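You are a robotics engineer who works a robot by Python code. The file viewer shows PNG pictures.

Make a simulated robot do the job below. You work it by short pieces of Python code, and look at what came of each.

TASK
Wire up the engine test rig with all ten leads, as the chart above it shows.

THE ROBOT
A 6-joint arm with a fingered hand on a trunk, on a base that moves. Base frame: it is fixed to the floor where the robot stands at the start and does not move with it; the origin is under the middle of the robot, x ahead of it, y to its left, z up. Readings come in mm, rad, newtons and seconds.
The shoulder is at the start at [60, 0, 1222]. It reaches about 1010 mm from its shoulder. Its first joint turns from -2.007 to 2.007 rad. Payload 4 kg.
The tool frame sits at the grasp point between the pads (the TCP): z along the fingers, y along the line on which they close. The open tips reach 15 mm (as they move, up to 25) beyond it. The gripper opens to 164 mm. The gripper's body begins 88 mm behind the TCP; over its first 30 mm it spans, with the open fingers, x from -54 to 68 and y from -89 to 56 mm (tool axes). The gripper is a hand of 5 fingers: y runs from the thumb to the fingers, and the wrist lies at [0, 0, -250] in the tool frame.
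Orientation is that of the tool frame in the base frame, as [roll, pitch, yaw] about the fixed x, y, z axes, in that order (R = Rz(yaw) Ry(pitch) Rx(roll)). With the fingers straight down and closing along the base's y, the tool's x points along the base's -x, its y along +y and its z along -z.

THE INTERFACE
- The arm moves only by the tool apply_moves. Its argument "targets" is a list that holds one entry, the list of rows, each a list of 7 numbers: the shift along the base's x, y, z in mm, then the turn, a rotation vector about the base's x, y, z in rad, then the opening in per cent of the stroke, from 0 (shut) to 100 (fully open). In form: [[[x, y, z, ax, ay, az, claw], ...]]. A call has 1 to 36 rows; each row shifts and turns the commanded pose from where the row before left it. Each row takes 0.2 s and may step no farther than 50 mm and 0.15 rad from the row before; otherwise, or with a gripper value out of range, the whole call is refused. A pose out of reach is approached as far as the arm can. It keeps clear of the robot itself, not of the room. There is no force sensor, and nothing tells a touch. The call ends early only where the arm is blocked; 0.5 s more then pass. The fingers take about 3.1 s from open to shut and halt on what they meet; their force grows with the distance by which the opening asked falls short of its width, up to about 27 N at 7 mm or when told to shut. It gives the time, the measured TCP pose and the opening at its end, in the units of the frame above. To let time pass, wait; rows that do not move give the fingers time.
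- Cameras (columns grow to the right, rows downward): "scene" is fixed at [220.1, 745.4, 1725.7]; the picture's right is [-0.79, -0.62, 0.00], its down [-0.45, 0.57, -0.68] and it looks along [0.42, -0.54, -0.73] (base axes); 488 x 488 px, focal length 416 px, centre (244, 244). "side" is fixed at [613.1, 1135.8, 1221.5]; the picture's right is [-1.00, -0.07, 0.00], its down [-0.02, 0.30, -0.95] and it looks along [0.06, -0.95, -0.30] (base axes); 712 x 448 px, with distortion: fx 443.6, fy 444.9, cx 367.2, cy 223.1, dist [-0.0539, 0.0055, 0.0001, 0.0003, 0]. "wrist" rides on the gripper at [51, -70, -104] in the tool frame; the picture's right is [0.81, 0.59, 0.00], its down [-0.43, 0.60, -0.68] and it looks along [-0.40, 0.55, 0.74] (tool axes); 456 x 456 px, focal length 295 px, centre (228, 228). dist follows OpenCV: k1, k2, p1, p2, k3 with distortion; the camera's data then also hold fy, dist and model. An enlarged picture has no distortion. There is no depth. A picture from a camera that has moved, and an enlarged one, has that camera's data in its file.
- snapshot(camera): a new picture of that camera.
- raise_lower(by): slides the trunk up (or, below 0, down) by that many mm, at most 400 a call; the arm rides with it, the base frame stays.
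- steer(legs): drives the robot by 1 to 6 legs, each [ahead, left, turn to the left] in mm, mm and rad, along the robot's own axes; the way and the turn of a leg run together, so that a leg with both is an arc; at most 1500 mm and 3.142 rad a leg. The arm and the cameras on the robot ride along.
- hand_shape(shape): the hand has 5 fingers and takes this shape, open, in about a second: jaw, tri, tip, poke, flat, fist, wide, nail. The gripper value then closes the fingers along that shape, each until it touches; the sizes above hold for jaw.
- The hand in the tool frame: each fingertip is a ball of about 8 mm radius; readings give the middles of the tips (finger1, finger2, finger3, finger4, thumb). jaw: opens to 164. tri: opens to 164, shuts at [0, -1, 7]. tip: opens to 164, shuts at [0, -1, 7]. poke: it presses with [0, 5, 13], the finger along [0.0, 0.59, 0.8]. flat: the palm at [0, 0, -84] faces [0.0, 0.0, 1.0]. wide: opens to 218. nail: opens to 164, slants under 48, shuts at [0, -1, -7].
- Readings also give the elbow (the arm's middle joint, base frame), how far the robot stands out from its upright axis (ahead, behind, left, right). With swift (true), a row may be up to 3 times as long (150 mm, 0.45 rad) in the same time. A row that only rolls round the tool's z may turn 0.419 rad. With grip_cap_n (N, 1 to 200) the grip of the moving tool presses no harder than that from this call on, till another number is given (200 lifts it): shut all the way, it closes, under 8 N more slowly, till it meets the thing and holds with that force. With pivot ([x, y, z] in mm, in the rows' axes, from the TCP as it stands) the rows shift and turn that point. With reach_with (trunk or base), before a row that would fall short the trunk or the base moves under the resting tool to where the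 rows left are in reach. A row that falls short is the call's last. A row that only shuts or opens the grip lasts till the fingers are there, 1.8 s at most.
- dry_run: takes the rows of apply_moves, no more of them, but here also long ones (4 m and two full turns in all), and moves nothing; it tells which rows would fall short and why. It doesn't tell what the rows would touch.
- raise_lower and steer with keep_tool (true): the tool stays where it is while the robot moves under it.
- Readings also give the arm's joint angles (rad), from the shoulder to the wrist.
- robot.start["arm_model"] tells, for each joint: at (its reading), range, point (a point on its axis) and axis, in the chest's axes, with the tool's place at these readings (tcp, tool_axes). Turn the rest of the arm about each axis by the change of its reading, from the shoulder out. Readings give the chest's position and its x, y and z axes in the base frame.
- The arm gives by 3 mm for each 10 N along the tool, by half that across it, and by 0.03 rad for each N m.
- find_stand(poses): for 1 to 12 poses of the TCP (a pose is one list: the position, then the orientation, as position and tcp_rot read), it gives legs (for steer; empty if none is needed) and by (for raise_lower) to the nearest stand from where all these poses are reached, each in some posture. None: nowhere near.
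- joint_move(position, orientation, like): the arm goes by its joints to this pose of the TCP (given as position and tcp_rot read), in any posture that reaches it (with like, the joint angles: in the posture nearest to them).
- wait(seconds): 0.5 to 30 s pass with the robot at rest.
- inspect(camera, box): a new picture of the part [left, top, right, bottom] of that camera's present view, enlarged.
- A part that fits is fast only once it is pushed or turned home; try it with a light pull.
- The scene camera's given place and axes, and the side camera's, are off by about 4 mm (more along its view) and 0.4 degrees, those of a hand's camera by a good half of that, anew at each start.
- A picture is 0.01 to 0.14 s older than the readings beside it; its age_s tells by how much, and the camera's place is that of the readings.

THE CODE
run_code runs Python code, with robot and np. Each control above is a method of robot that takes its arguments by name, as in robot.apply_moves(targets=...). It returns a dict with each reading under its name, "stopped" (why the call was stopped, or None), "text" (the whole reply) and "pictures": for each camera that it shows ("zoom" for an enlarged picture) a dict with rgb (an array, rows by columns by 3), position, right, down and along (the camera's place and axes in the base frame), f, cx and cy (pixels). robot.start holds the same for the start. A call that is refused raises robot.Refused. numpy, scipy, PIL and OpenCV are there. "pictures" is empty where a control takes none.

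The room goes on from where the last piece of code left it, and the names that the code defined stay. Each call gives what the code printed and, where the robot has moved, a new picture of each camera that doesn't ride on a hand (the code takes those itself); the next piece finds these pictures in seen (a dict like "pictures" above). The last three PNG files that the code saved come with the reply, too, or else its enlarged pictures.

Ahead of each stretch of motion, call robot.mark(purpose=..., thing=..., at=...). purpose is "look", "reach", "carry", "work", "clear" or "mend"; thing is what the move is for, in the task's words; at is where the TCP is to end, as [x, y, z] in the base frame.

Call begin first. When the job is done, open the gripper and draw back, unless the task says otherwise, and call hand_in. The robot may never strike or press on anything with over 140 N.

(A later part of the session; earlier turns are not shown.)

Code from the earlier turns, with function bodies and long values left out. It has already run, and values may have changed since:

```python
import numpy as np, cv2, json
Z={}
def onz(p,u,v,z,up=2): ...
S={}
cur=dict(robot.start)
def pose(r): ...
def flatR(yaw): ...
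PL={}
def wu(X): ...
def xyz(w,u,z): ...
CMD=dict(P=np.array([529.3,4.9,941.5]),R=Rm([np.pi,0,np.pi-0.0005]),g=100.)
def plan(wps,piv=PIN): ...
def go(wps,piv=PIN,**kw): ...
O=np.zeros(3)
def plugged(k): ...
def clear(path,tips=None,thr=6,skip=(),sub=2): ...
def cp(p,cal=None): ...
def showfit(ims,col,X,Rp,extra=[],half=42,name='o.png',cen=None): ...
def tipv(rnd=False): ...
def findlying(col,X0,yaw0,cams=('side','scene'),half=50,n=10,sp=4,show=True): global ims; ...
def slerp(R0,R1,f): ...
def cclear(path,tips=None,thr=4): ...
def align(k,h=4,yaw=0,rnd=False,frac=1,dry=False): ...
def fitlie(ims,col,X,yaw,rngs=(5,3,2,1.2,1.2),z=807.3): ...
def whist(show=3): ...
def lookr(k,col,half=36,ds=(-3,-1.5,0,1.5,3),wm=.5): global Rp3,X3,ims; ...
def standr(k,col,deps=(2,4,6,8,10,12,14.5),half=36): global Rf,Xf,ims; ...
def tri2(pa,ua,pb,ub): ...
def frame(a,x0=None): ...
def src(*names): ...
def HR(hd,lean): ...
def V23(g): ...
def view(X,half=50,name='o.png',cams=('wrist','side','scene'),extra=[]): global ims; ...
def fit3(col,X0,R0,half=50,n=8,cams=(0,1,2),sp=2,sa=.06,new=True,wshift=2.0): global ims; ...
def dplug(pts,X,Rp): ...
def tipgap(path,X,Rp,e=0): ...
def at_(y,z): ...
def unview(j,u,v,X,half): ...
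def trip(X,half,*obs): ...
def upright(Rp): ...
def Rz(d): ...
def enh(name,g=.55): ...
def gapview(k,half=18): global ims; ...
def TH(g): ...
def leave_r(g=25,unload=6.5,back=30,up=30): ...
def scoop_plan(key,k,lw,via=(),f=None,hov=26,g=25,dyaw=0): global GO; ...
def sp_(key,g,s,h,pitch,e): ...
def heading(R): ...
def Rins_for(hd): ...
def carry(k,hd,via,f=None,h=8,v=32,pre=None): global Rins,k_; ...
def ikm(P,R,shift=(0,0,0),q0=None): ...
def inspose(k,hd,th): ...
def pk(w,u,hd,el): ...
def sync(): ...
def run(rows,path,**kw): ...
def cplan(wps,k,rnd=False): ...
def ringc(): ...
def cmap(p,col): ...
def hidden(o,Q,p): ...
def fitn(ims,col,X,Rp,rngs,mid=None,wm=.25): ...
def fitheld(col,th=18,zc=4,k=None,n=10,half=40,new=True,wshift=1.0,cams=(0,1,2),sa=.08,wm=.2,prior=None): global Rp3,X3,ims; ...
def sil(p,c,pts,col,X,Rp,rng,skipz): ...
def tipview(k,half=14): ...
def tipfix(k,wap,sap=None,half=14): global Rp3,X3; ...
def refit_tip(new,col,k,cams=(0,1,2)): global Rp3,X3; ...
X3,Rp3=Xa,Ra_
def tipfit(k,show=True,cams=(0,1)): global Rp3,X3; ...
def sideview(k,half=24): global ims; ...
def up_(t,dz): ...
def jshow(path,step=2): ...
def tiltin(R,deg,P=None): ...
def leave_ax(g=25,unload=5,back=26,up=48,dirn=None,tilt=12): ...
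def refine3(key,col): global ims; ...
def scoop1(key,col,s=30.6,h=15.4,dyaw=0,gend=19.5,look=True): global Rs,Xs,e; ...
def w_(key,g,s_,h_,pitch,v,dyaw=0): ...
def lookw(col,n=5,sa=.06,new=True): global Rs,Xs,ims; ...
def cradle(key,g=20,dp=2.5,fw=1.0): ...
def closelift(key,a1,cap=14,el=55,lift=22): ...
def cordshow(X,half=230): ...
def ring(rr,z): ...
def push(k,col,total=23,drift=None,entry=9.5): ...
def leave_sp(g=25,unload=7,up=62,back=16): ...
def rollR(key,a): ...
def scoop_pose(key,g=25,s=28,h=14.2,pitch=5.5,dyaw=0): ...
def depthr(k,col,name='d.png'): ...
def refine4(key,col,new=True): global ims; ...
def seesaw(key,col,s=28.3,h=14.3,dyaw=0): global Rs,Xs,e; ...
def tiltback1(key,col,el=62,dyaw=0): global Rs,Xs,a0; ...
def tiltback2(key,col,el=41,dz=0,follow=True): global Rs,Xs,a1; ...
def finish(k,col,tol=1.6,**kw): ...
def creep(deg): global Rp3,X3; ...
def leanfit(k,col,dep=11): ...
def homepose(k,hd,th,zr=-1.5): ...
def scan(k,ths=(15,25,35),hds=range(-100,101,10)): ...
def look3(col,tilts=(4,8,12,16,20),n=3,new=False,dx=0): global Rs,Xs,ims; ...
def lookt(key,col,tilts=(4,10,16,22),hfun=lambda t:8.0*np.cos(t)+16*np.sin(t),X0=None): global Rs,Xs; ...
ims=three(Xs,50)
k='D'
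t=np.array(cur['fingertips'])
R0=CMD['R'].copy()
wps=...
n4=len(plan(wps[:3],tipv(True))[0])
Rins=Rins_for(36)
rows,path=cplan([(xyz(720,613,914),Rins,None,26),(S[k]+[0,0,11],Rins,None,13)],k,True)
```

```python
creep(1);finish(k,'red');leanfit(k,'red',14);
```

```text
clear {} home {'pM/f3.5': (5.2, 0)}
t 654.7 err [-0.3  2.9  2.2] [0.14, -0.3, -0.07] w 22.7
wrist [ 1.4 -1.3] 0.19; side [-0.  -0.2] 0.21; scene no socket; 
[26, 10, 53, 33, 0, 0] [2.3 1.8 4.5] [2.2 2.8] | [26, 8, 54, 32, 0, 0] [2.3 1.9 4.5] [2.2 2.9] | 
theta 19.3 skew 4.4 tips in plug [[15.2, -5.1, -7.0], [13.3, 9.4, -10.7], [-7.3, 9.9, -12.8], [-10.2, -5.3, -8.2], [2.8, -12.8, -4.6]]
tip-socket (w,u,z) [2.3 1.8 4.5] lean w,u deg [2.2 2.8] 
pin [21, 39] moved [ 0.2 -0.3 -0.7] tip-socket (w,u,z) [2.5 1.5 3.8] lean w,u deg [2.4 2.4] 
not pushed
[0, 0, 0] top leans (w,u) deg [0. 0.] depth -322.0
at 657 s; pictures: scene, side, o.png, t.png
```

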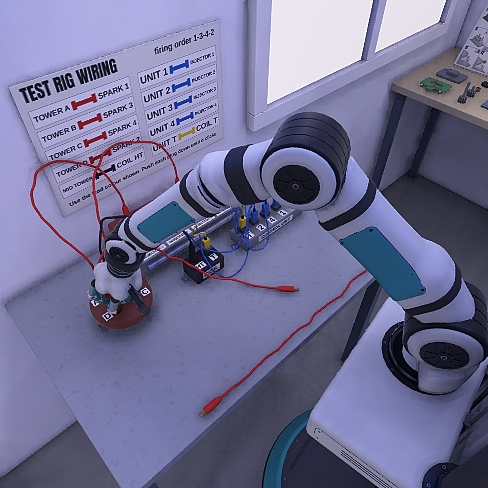

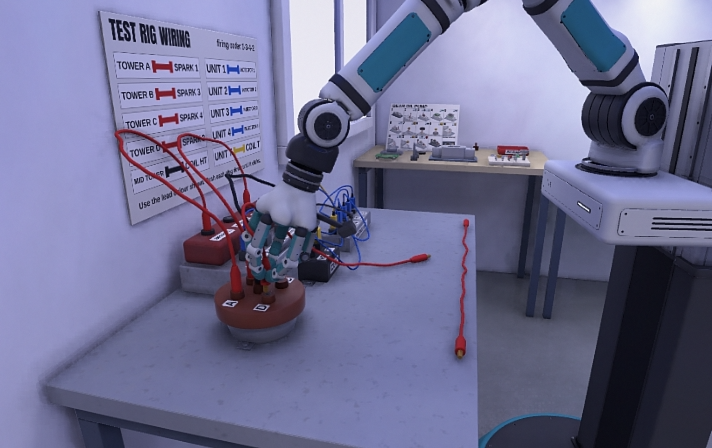

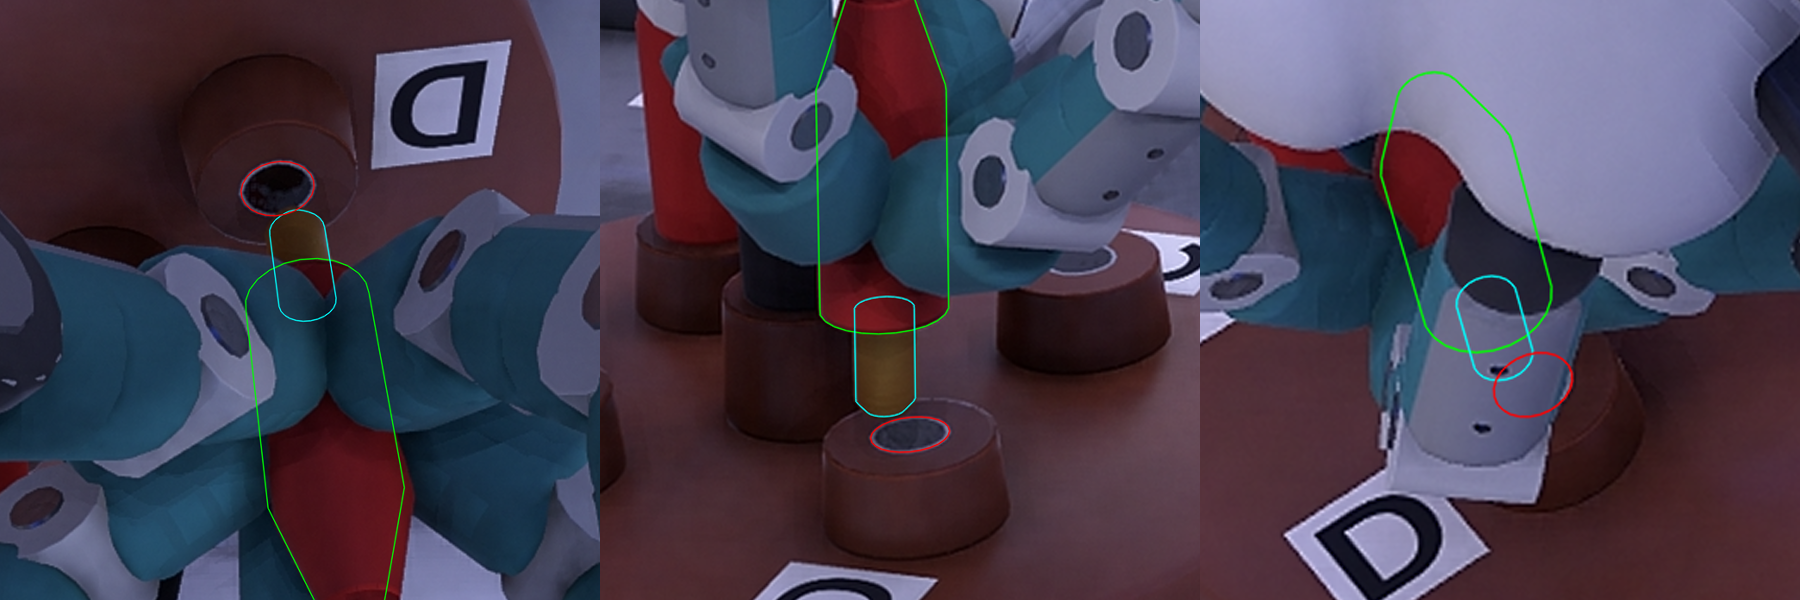

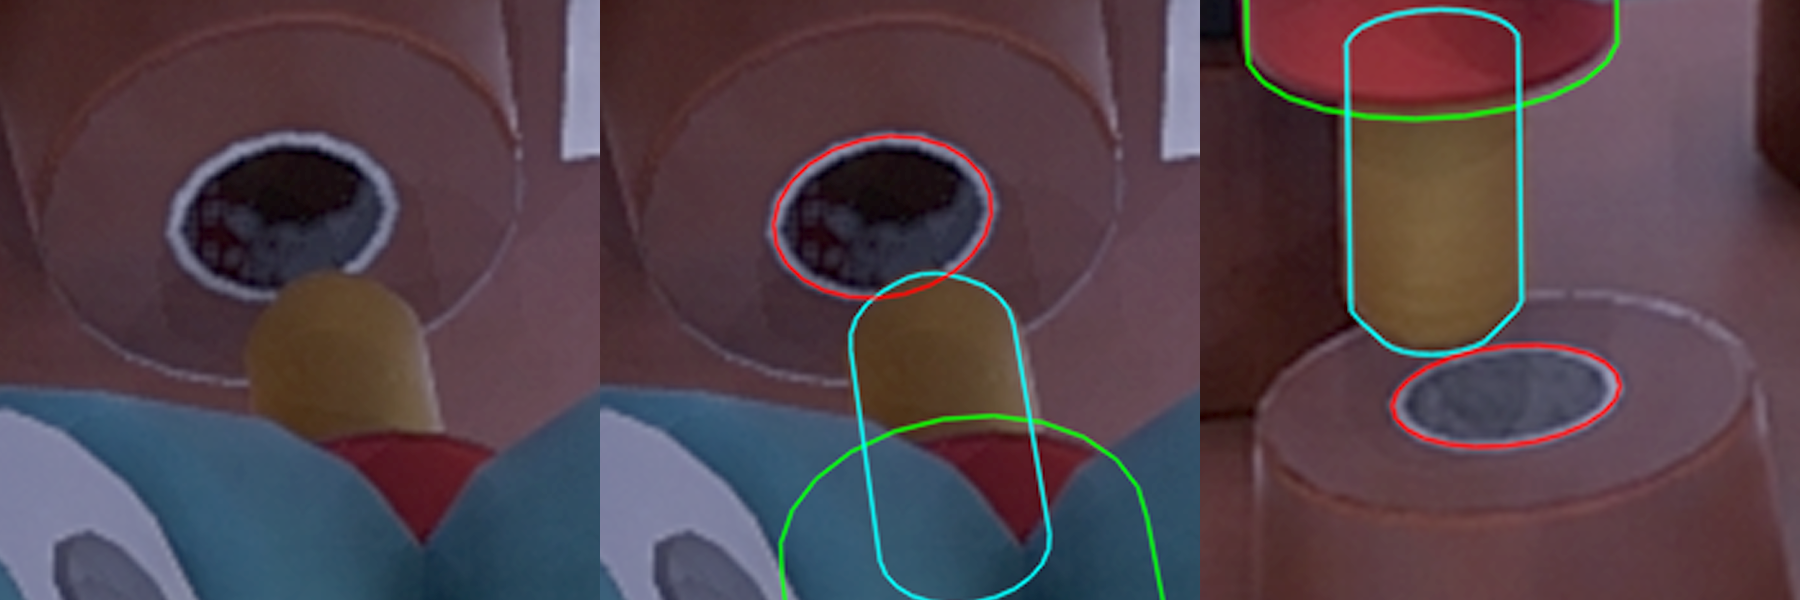

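```python
creep(2.5);fitheld('red',k=k,prior=True,wm=.02,n=2);tipfit(k)
th_=np.degrees(np.arccos(Rp3[:,2]@pose(cur)[1][:,2]));d=wu(X3+30.5*Rp3[:,2]-S[k]);print(th_,d)
if d[2]>1 and np.hypot(*d[:2])<8:
    creep(2.3 if th_>13 else 1.2);align(k,2.6,rnd=True);push(k,'red')
```

```text
wrist [ 1.5 -1.3] 0.22; side [-0.1 -0.1] 0.21; scene no socket; 
[25, 13, 54, 34, 0, 0] [3.2 2.4 4.8] [3.2 3.3] | [25, 13, 54, 34, 0, 0] [3.2 2.4 4.8] [3.2 3.4] | 
theta 18.2 skew 4.3 tips in plug [[15.1, -5.4, -6.8], [13.2, 9.3, -10.2], [-7.4, 9.7, -12.4], [-10.3, -5.5, -8.0], [2.7, -13.2, -4.6]]
tip-socket (w,u,z) [3.2 2.4 4.8] lean w,u deg [3.2 3.3] 
pin [21, 36] moved [ 0.1 -0.2 -0.6] tip-socket (w,u,z) [3.2 2.1 4.3] lean w,u deg [3.2 3.1] 
18.73806547340182 [3.2 2.1 4.3]
clear {} home {}
t 665.3 err [-0.   2.8  1.8] [0.3, -0.23, 0.27] w 22.7
clear {}
t 667.6 err [1.4 3.3 9.2] [0.1, -0.84, 0.11] w 22.9
resists
at 668 s; pictures: scene, side, t.png, o.png
```

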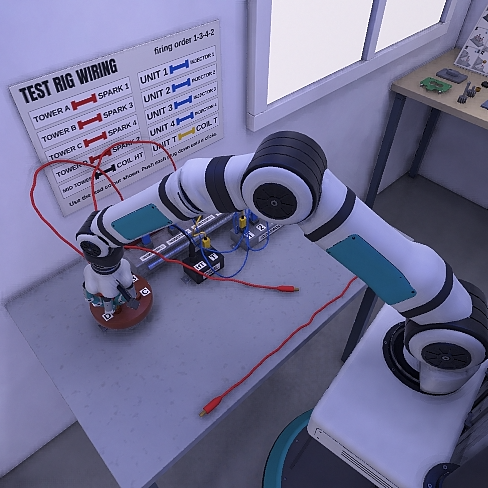

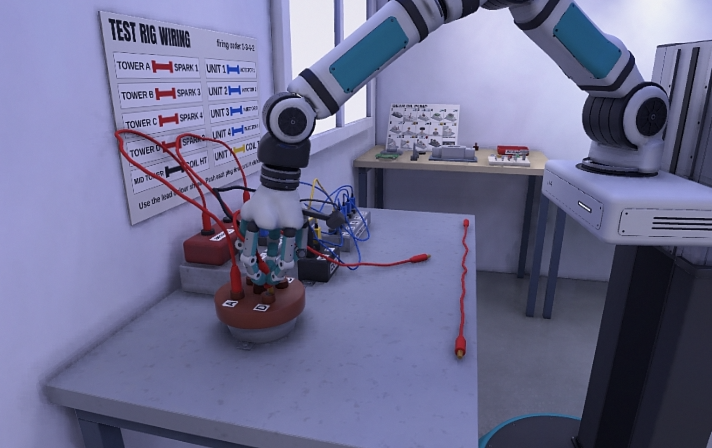

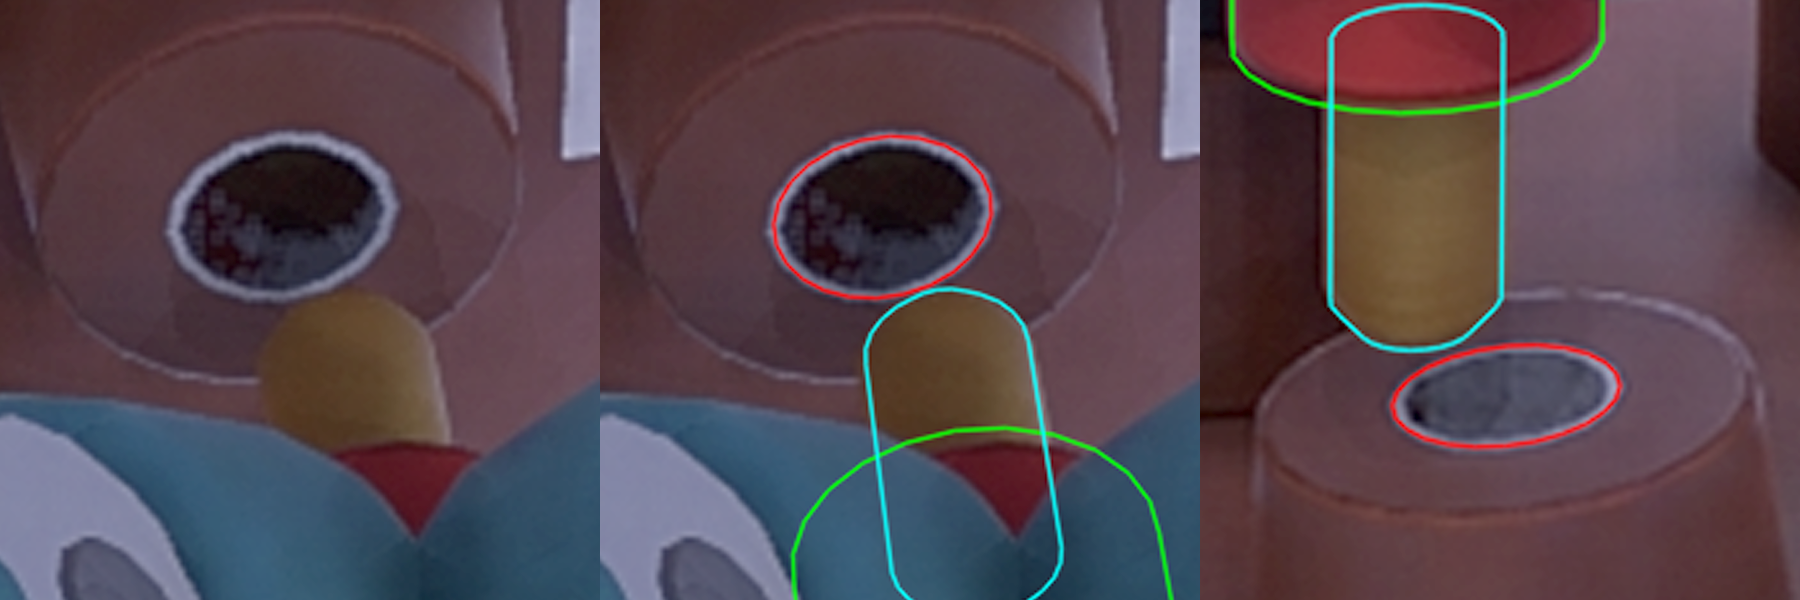

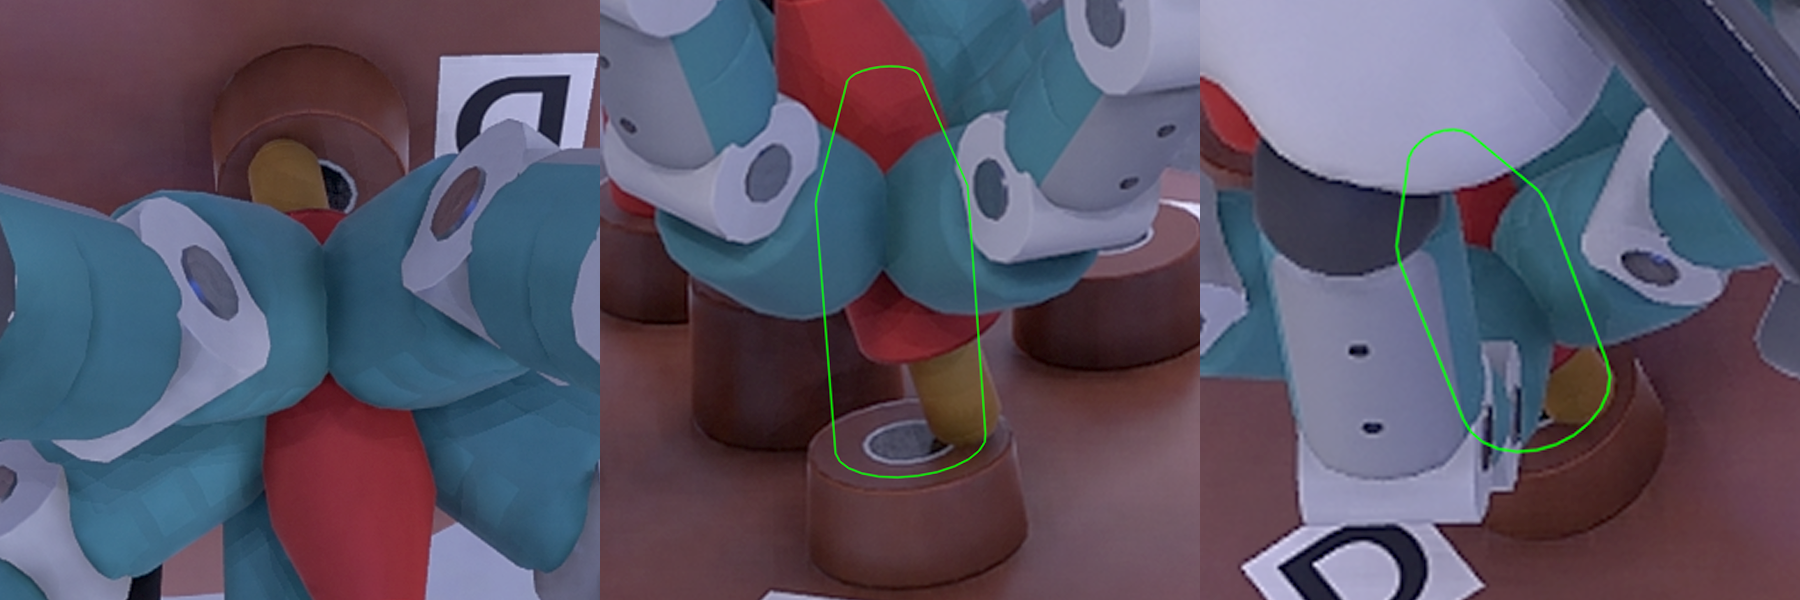

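```python
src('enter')
robot.mark(purpose='mend',thing='red lead plug at TOWER D',at=(CMD['P']+[0,0,15]).round(0).tolist())
go([(CMD['P']+[0,0,15],None,None,8)],O);print(cur['fingertips'])
fitheld('red',24,7,k=k,wm=.02,n=10,sa=.1);tipfit(k)
```

```text
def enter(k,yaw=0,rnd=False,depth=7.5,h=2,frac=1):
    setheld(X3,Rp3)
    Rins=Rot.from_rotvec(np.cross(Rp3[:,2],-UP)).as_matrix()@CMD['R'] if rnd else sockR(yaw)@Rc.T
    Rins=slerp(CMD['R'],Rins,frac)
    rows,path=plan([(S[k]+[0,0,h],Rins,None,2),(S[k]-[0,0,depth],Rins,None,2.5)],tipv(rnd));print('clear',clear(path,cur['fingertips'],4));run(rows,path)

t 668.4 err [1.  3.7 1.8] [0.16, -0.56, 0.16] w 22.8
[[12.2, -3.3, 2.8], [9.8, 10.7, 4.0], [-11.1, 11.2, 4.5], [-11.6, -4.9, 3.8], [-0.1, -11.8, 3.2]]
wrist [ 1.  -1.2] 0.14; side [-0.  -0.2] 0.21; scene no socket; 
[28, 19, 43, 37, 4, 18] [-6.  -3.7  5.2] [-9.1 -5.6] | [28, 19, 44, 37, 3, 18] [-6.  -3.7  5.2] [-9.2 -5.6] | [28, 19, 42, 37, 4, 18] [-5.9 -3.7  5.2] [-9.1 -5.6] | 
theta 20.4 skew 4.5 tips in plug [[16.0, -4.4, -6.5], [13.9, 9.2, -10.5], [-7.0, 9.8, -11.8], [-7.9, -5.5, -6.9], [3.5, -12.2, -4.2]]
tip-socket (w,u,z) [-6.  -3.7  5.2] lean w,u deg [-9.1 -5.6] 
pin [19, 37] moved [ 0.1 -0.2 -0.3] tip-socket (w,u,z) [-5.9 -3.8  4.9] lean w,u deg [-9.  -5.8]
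at 668 s; pictures: scene, side, o.png, t.png
```

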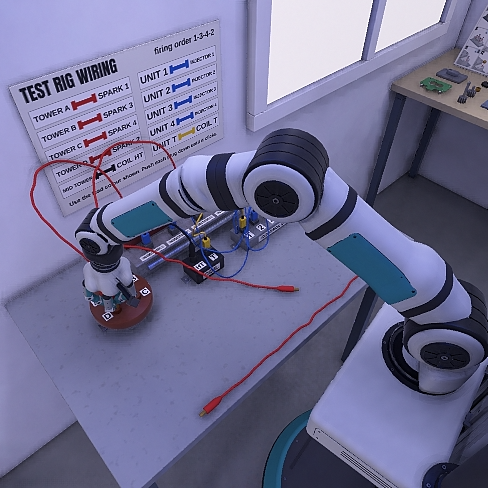

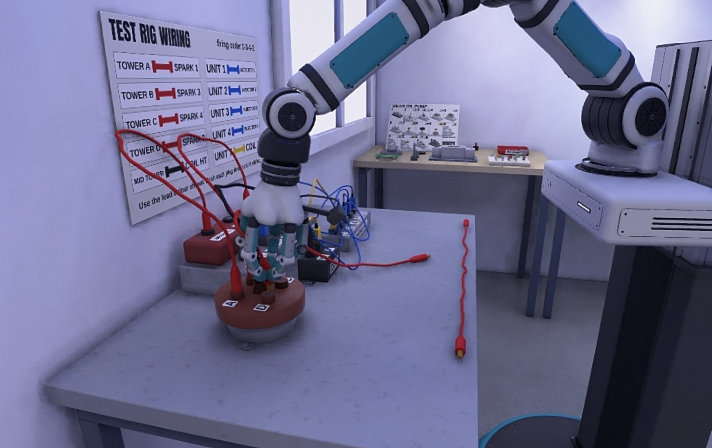

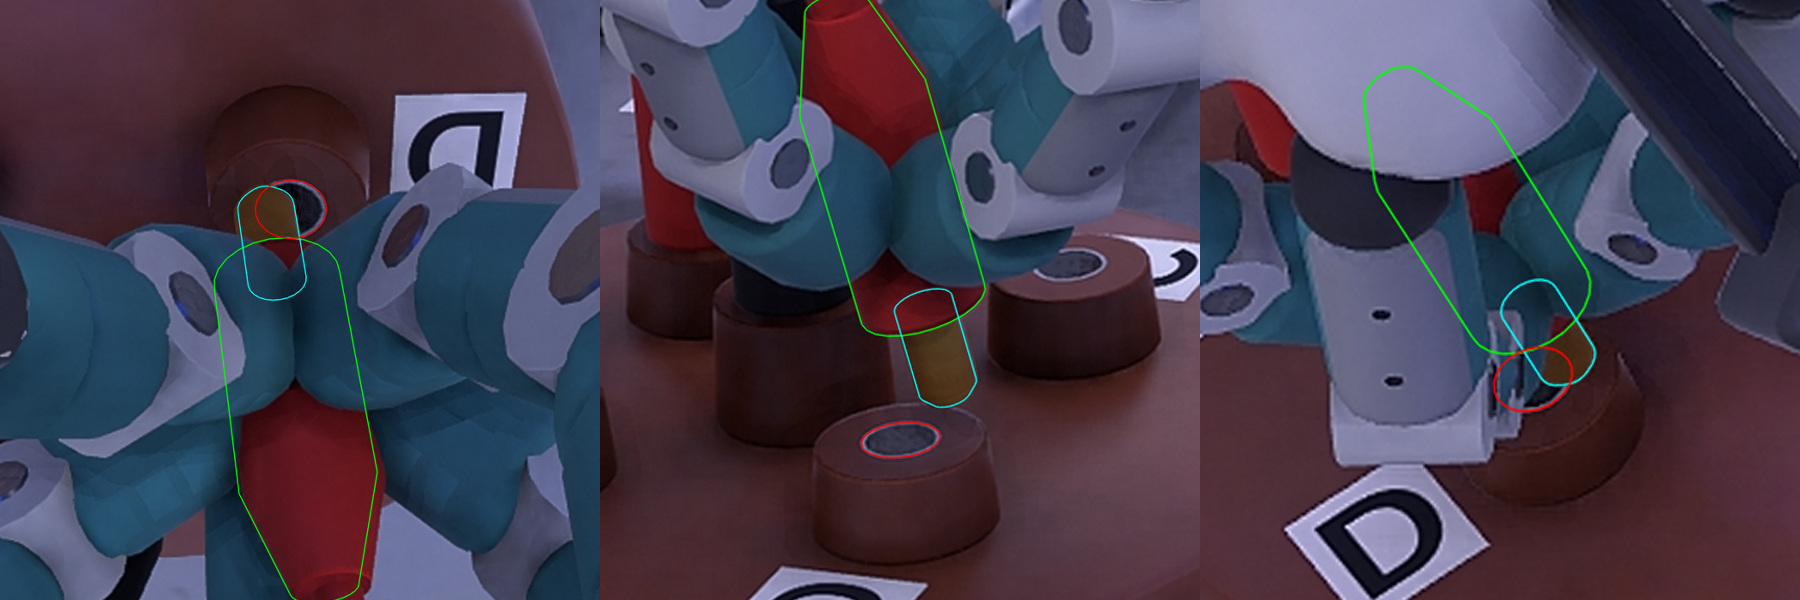

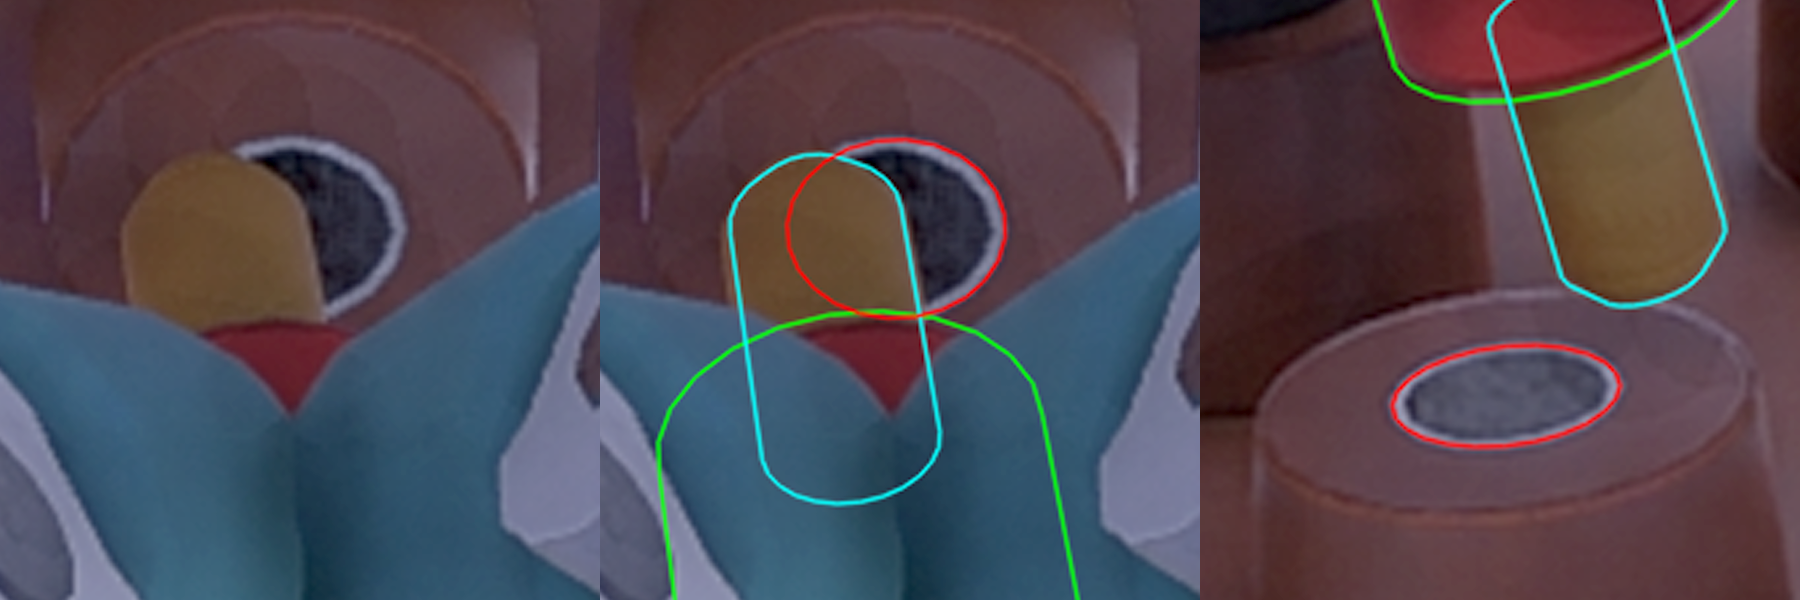

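```python
robot.mark(purpose='carry',thing='red lead plug to TOWER D',at=(S[k]+[0,0,36]).round(0).tolist())
finish(k,'red')
```

```text
clear {} home {'pM/f3.5': (5.5, 0)}
t 669.3 err [-1.6  2.7  2. ] [-0.04, -0.23, 0.01] w 22.8
wrist [ 0.2 -1.5] 0.15; side [-0.  -0.1] 0.17; scene no socket; 
[30, 13, 54, 24, 0, 0] [-0.9  0.5  3.9] [ 0.6 -0.2] | [28, 14, 54, 22, 0, 0] [-0.9  0.5  3.9] [ 0.5 -0.2] | 
theta 19.6 skew 3.8 tips in plug [[15.0, -6.1, -6.2], [12.8, 7.5, -10.0], [-8.1, 8.1, -11.0], [-8.9, -7.3, -6.3], [2.5, -14.0, -3.8]]
tip-socket (w,u,z) [-0.9  0.5  3.9] lean w,u deg [ 0.6 -0.2] 
pin [22, 39] moved [ 0.2 -0.3 -0.7] tip-socket (w,u,z) [-0.7  0.3  3.2] lean w,u deg [ 0.8 -0.5] 
clear {}
t 671.2 err [0.4 3.  3.3] [0.01, -0.53, -0.06] w 22.8
t 672.5 err [-0.6  3.9  7.9] [0.09, -0.56, -0.11] w 22.8
[[11.2, -4.1, 2.5], [9.8, 10.7, 4.0], [-11.1, 11.2, 4.5], [-10.6, -4.0, 1.8], [-0.5, -9.7, 2.4]] -8.9
at 673 s; pictures: scene, side, t.png, o.png
```

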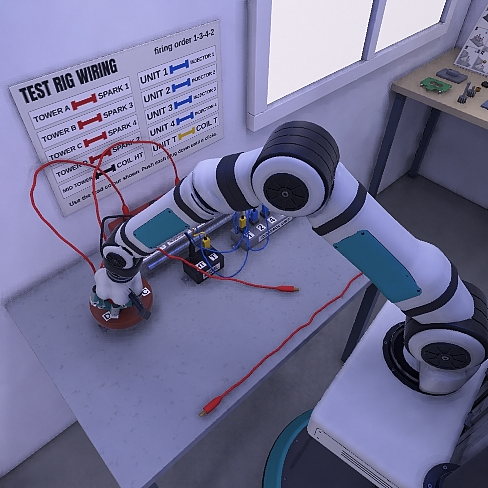

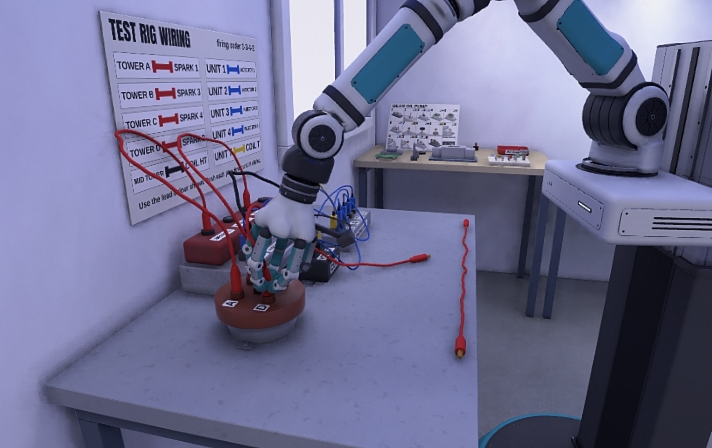

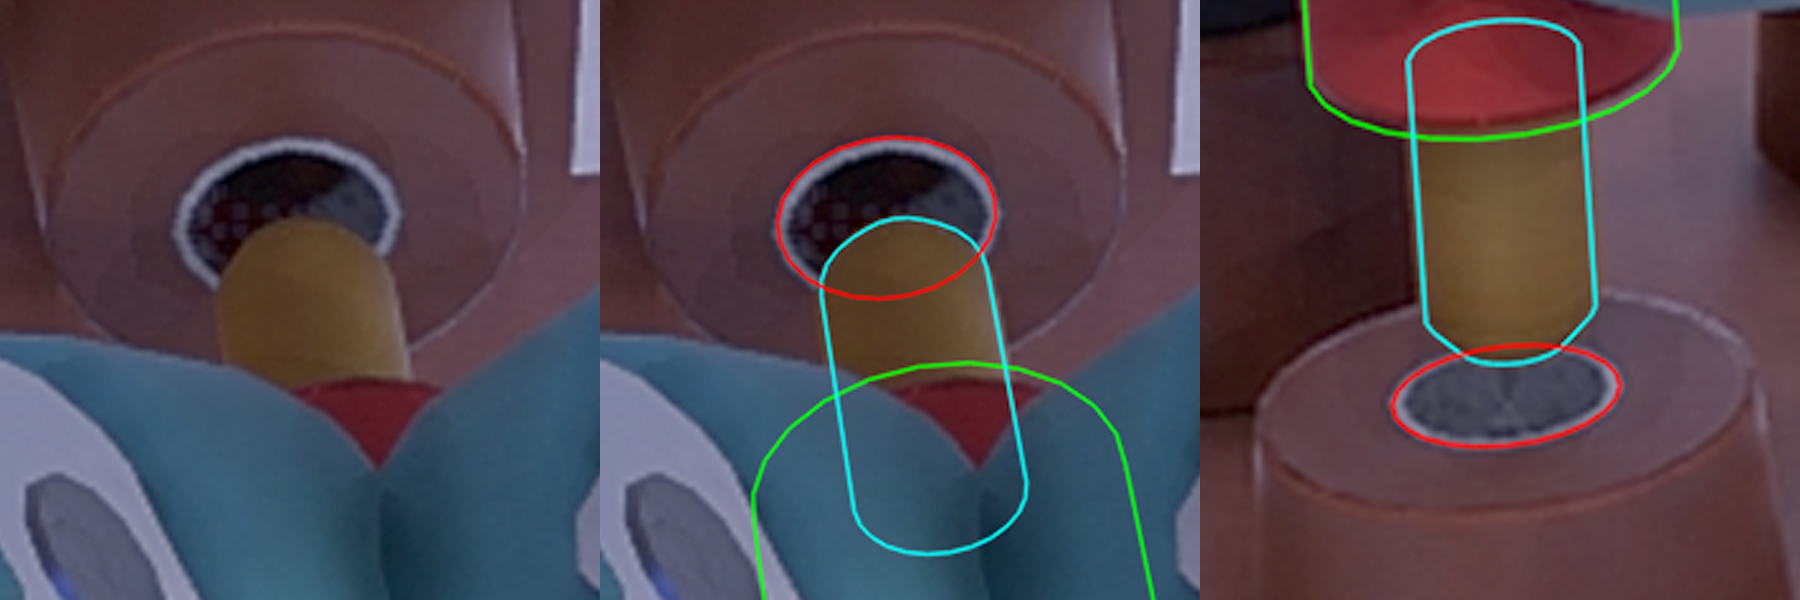

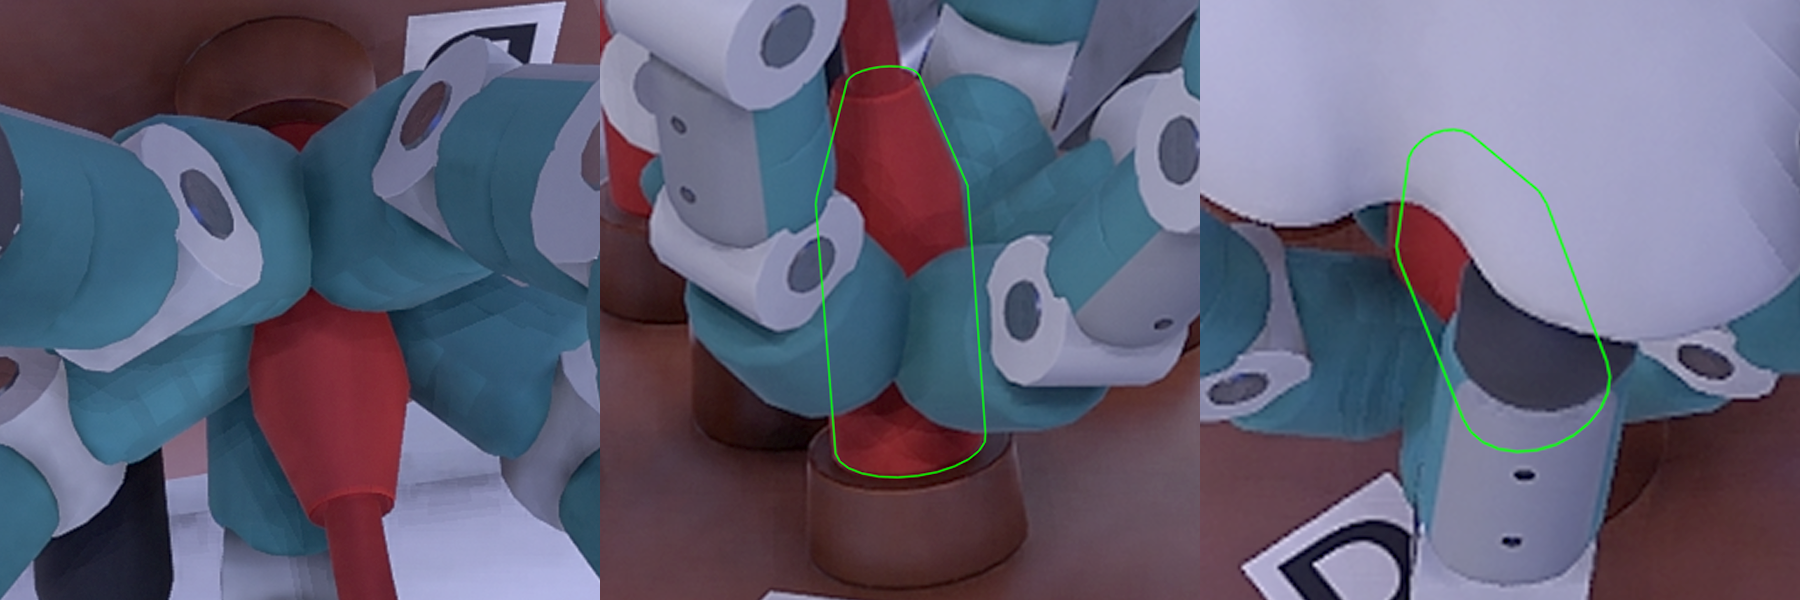

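```python
leanfit(k,'red',14);plugged(k)
def leave_safe(dirn=None,up=46,back=60,unl=5):
    hv=CMD['R'][:,1]*[1,1,0];hv/=np.linalg.norm(hv);zc=CMD['R'][:,2]*[1,1,0];b=-hv if dirn is None else dirn
    Pq=CMD['P']+[0,0,unl]-zc*2;P0=Pq+[0,0,4]
    return [(Pq,None,0,6),(None,None,19,5),(P0,None,19,5),(P0+[0,0,20]-2*hv,None,21,11),(P0+[0,0,up-10]-22*hv,None,25,14),(P0+[0,0,up]-22*hv+(back-22)*b,None,25,20)]
lw=leave_safe(dirn=xyz(-1,0,0));rows,path=plan(lw,O);print(len(rows),clear(path[1:],None,4))
cordshow(xyz(700,420,900),270)
```

```text
[48, 37, 0] top leans (w,u) deg [-0.1  2.3] depth 13.4
9 {'sM/f4.7': (4.0, 0), 'pD/f2.7': (1.6, 3.5), 'pD/f3.7': (2.2, 3.5)}
at 673 s; pictures: cside.png, cscene.png
```

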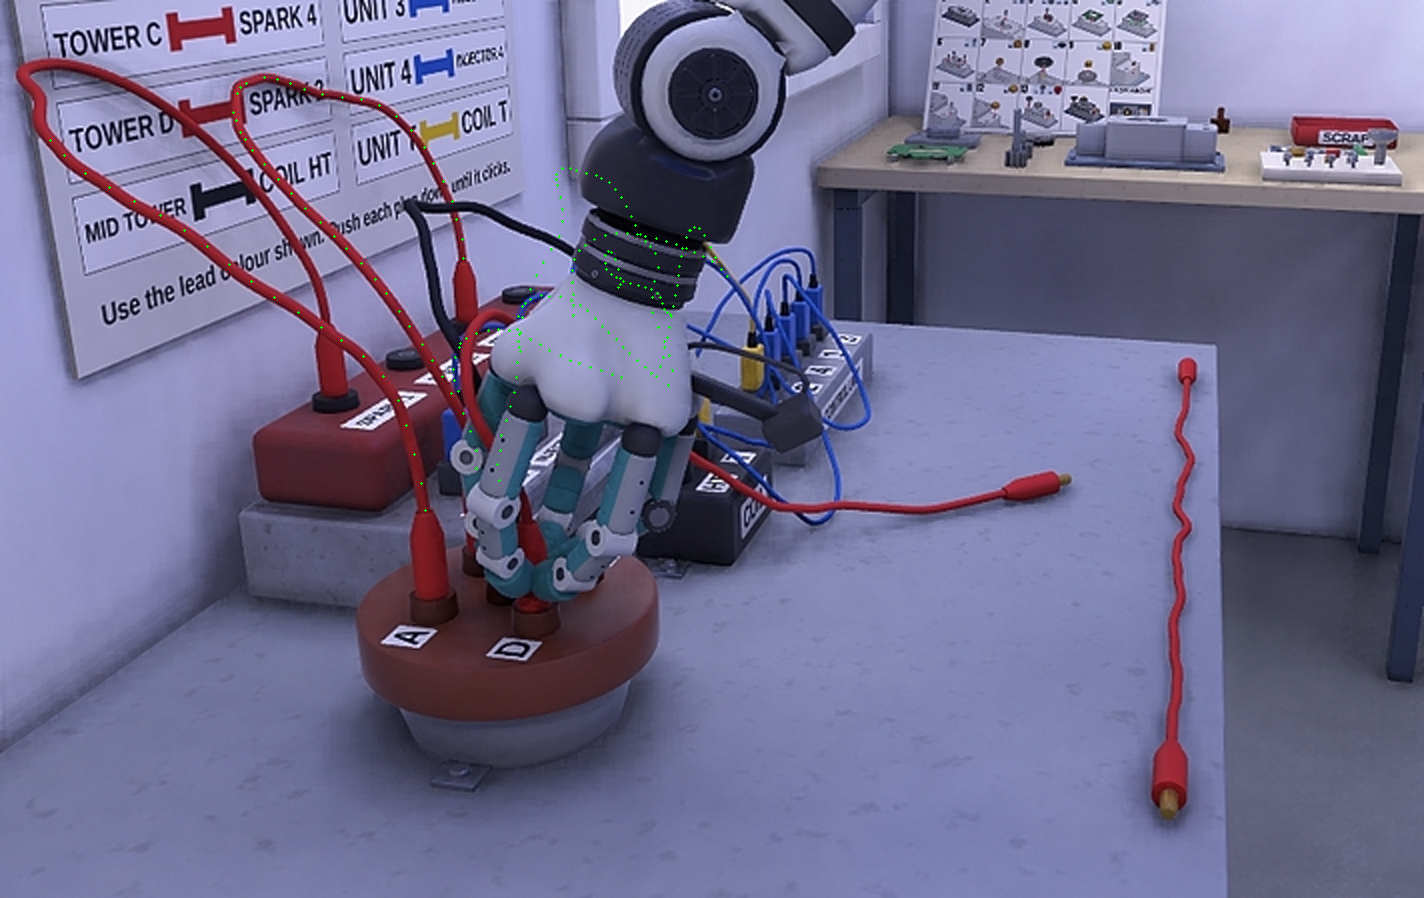

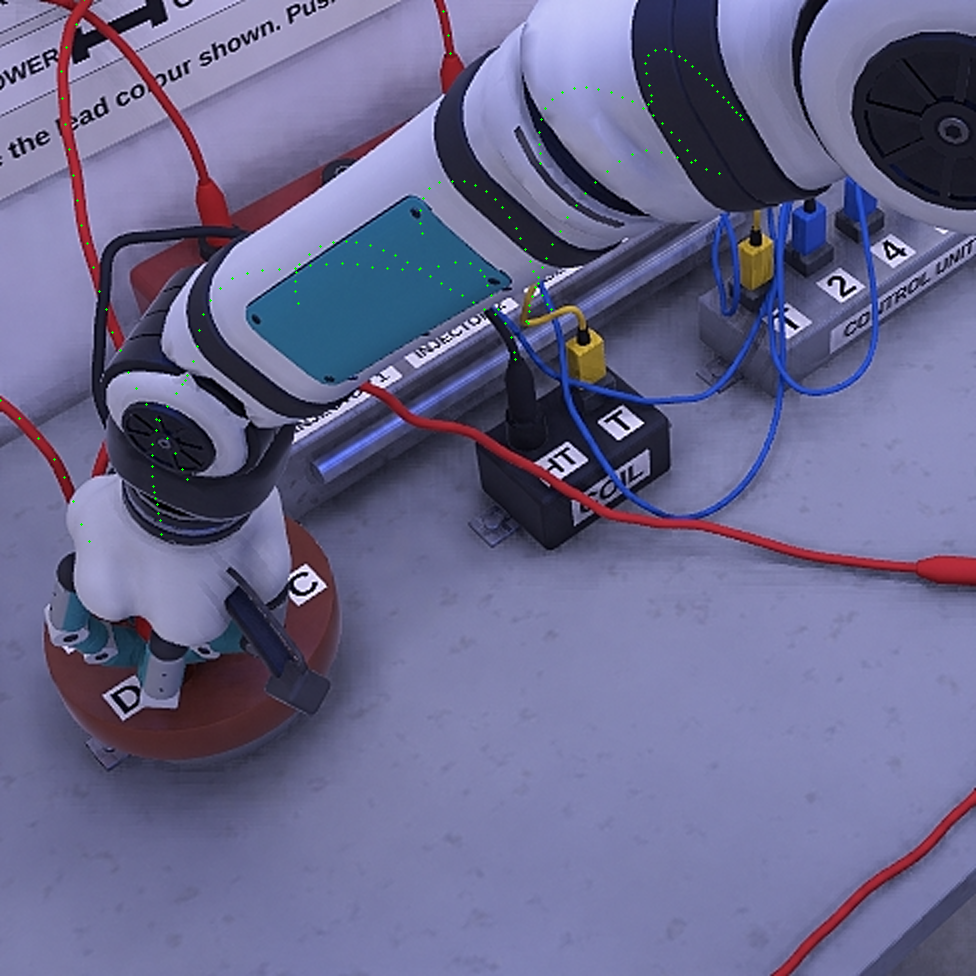

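```python
robot.mark(purpose='clear',thing='plug in TOWER D',at=path[-1][0].round(0).tolist())
run(rows,path);depthr('D','red');depthr('M','black',None)
cordshow(xyz(680,380,900),280)
```

```text
t 675.2 err [-0.   2.5  0.8] [-0.16, -0.42, 0.04] w 41.8
D [100, 0, 4, 0] tip-socket (w,u,z) [ -2.5   4.9 -13.1] lean w,u deg [-4.8  6.9] 
M [95, 0, 0, 0] tip-socket (w,u,z) [ -4.7   8.4 -11.3] lean w,u deg [-2.8  4.1]
at 675 s; pictures: scene, side, d.png, cside.png, cscene.png
```

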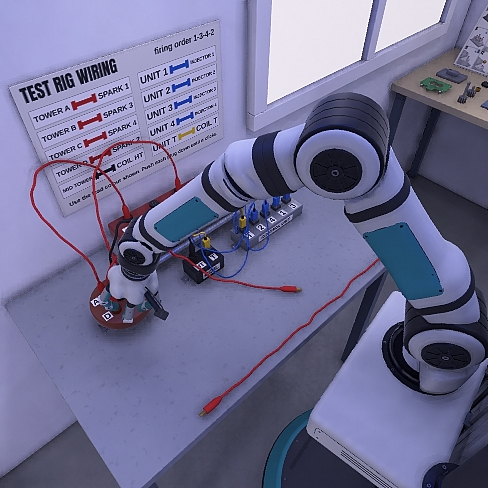

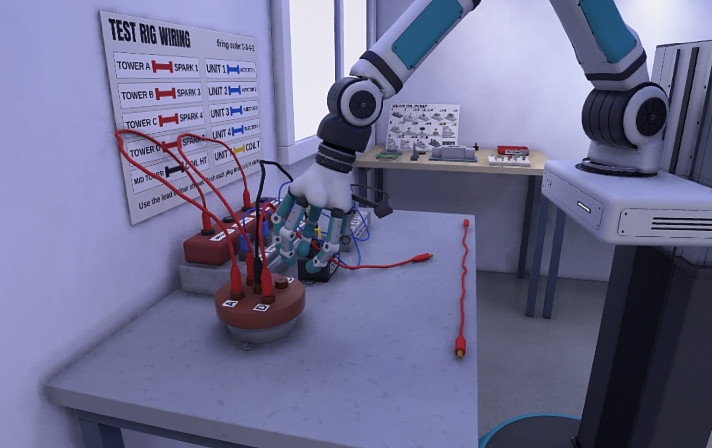

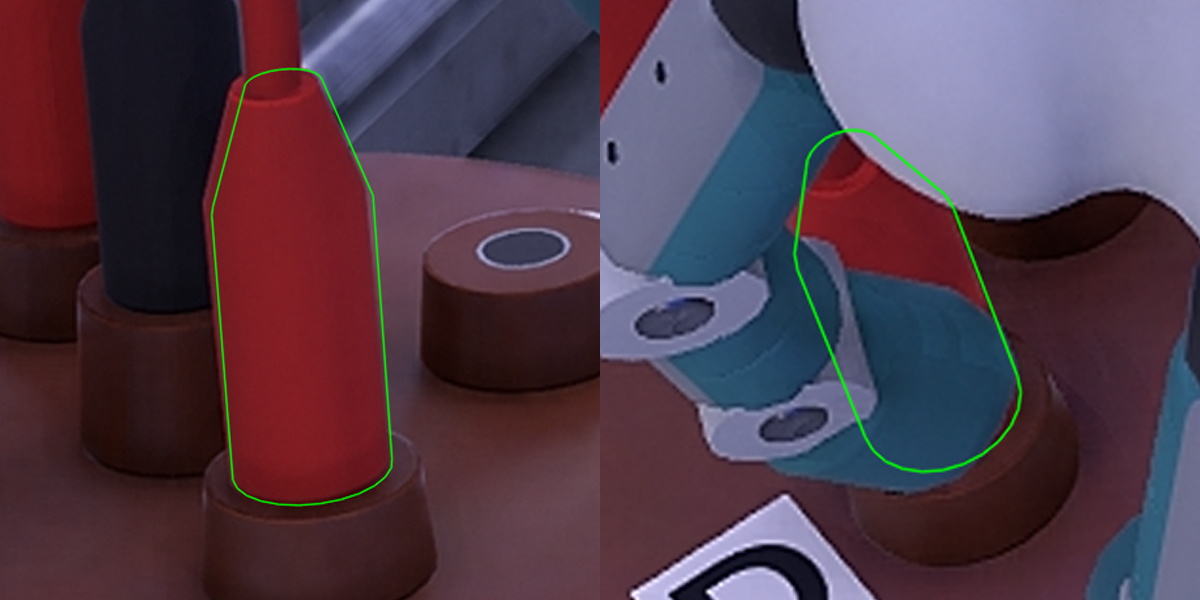

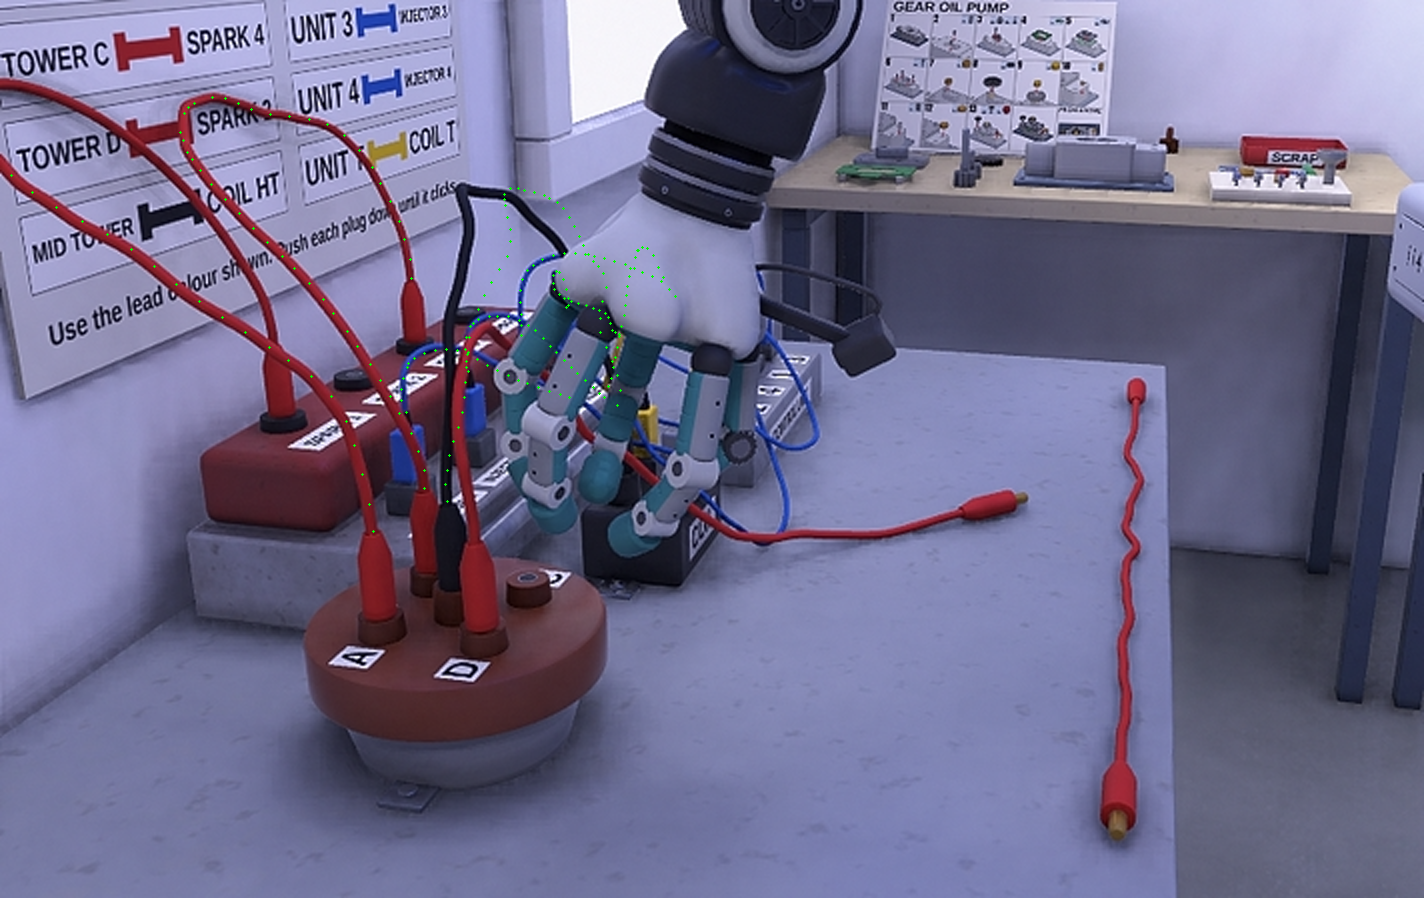

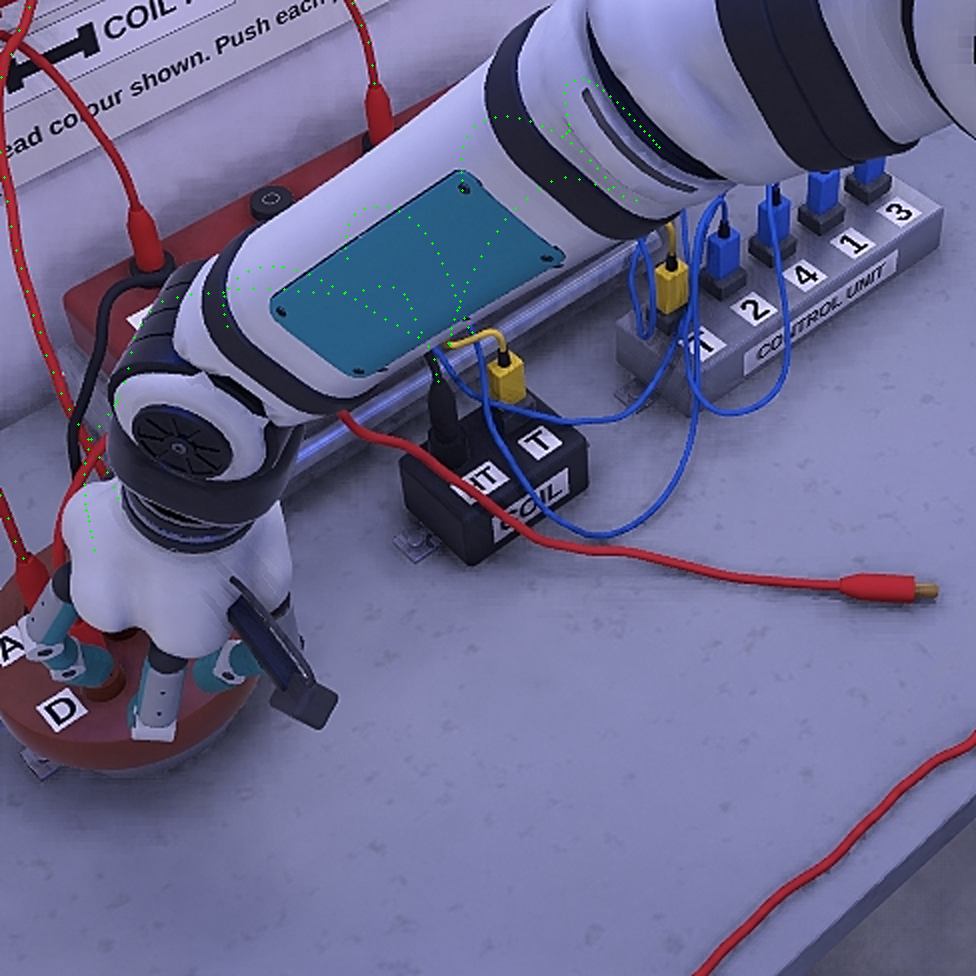

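```python
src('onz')
c=cp(Z['cscene']);X0=onz(c,880,588,807.3,2) if True else None
print(wu(X0));Xb=onz(c,935,591,807.3,2);yw=np.arctan2(*(Xb-X0)[1::-1])
X,yaw=findlying('red',X0,yw,n=8,sp=3);X,yaw=fitlie(ims,'red',X,yaw);PL['R3r']=(X,yaw);print(wu(X),np.degrees(yaw)+9);showfit(ims,'red',X,flatR(yaw),half=50)
```

```text
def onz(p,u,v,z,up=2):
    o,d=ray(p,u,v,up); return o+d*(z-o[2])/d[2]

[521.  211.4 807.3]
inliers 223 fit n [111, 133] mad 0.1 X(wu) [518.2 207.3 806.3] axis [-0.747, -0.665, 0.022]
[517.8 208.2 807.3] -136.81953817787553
at 675 s; pictures: o.png
```

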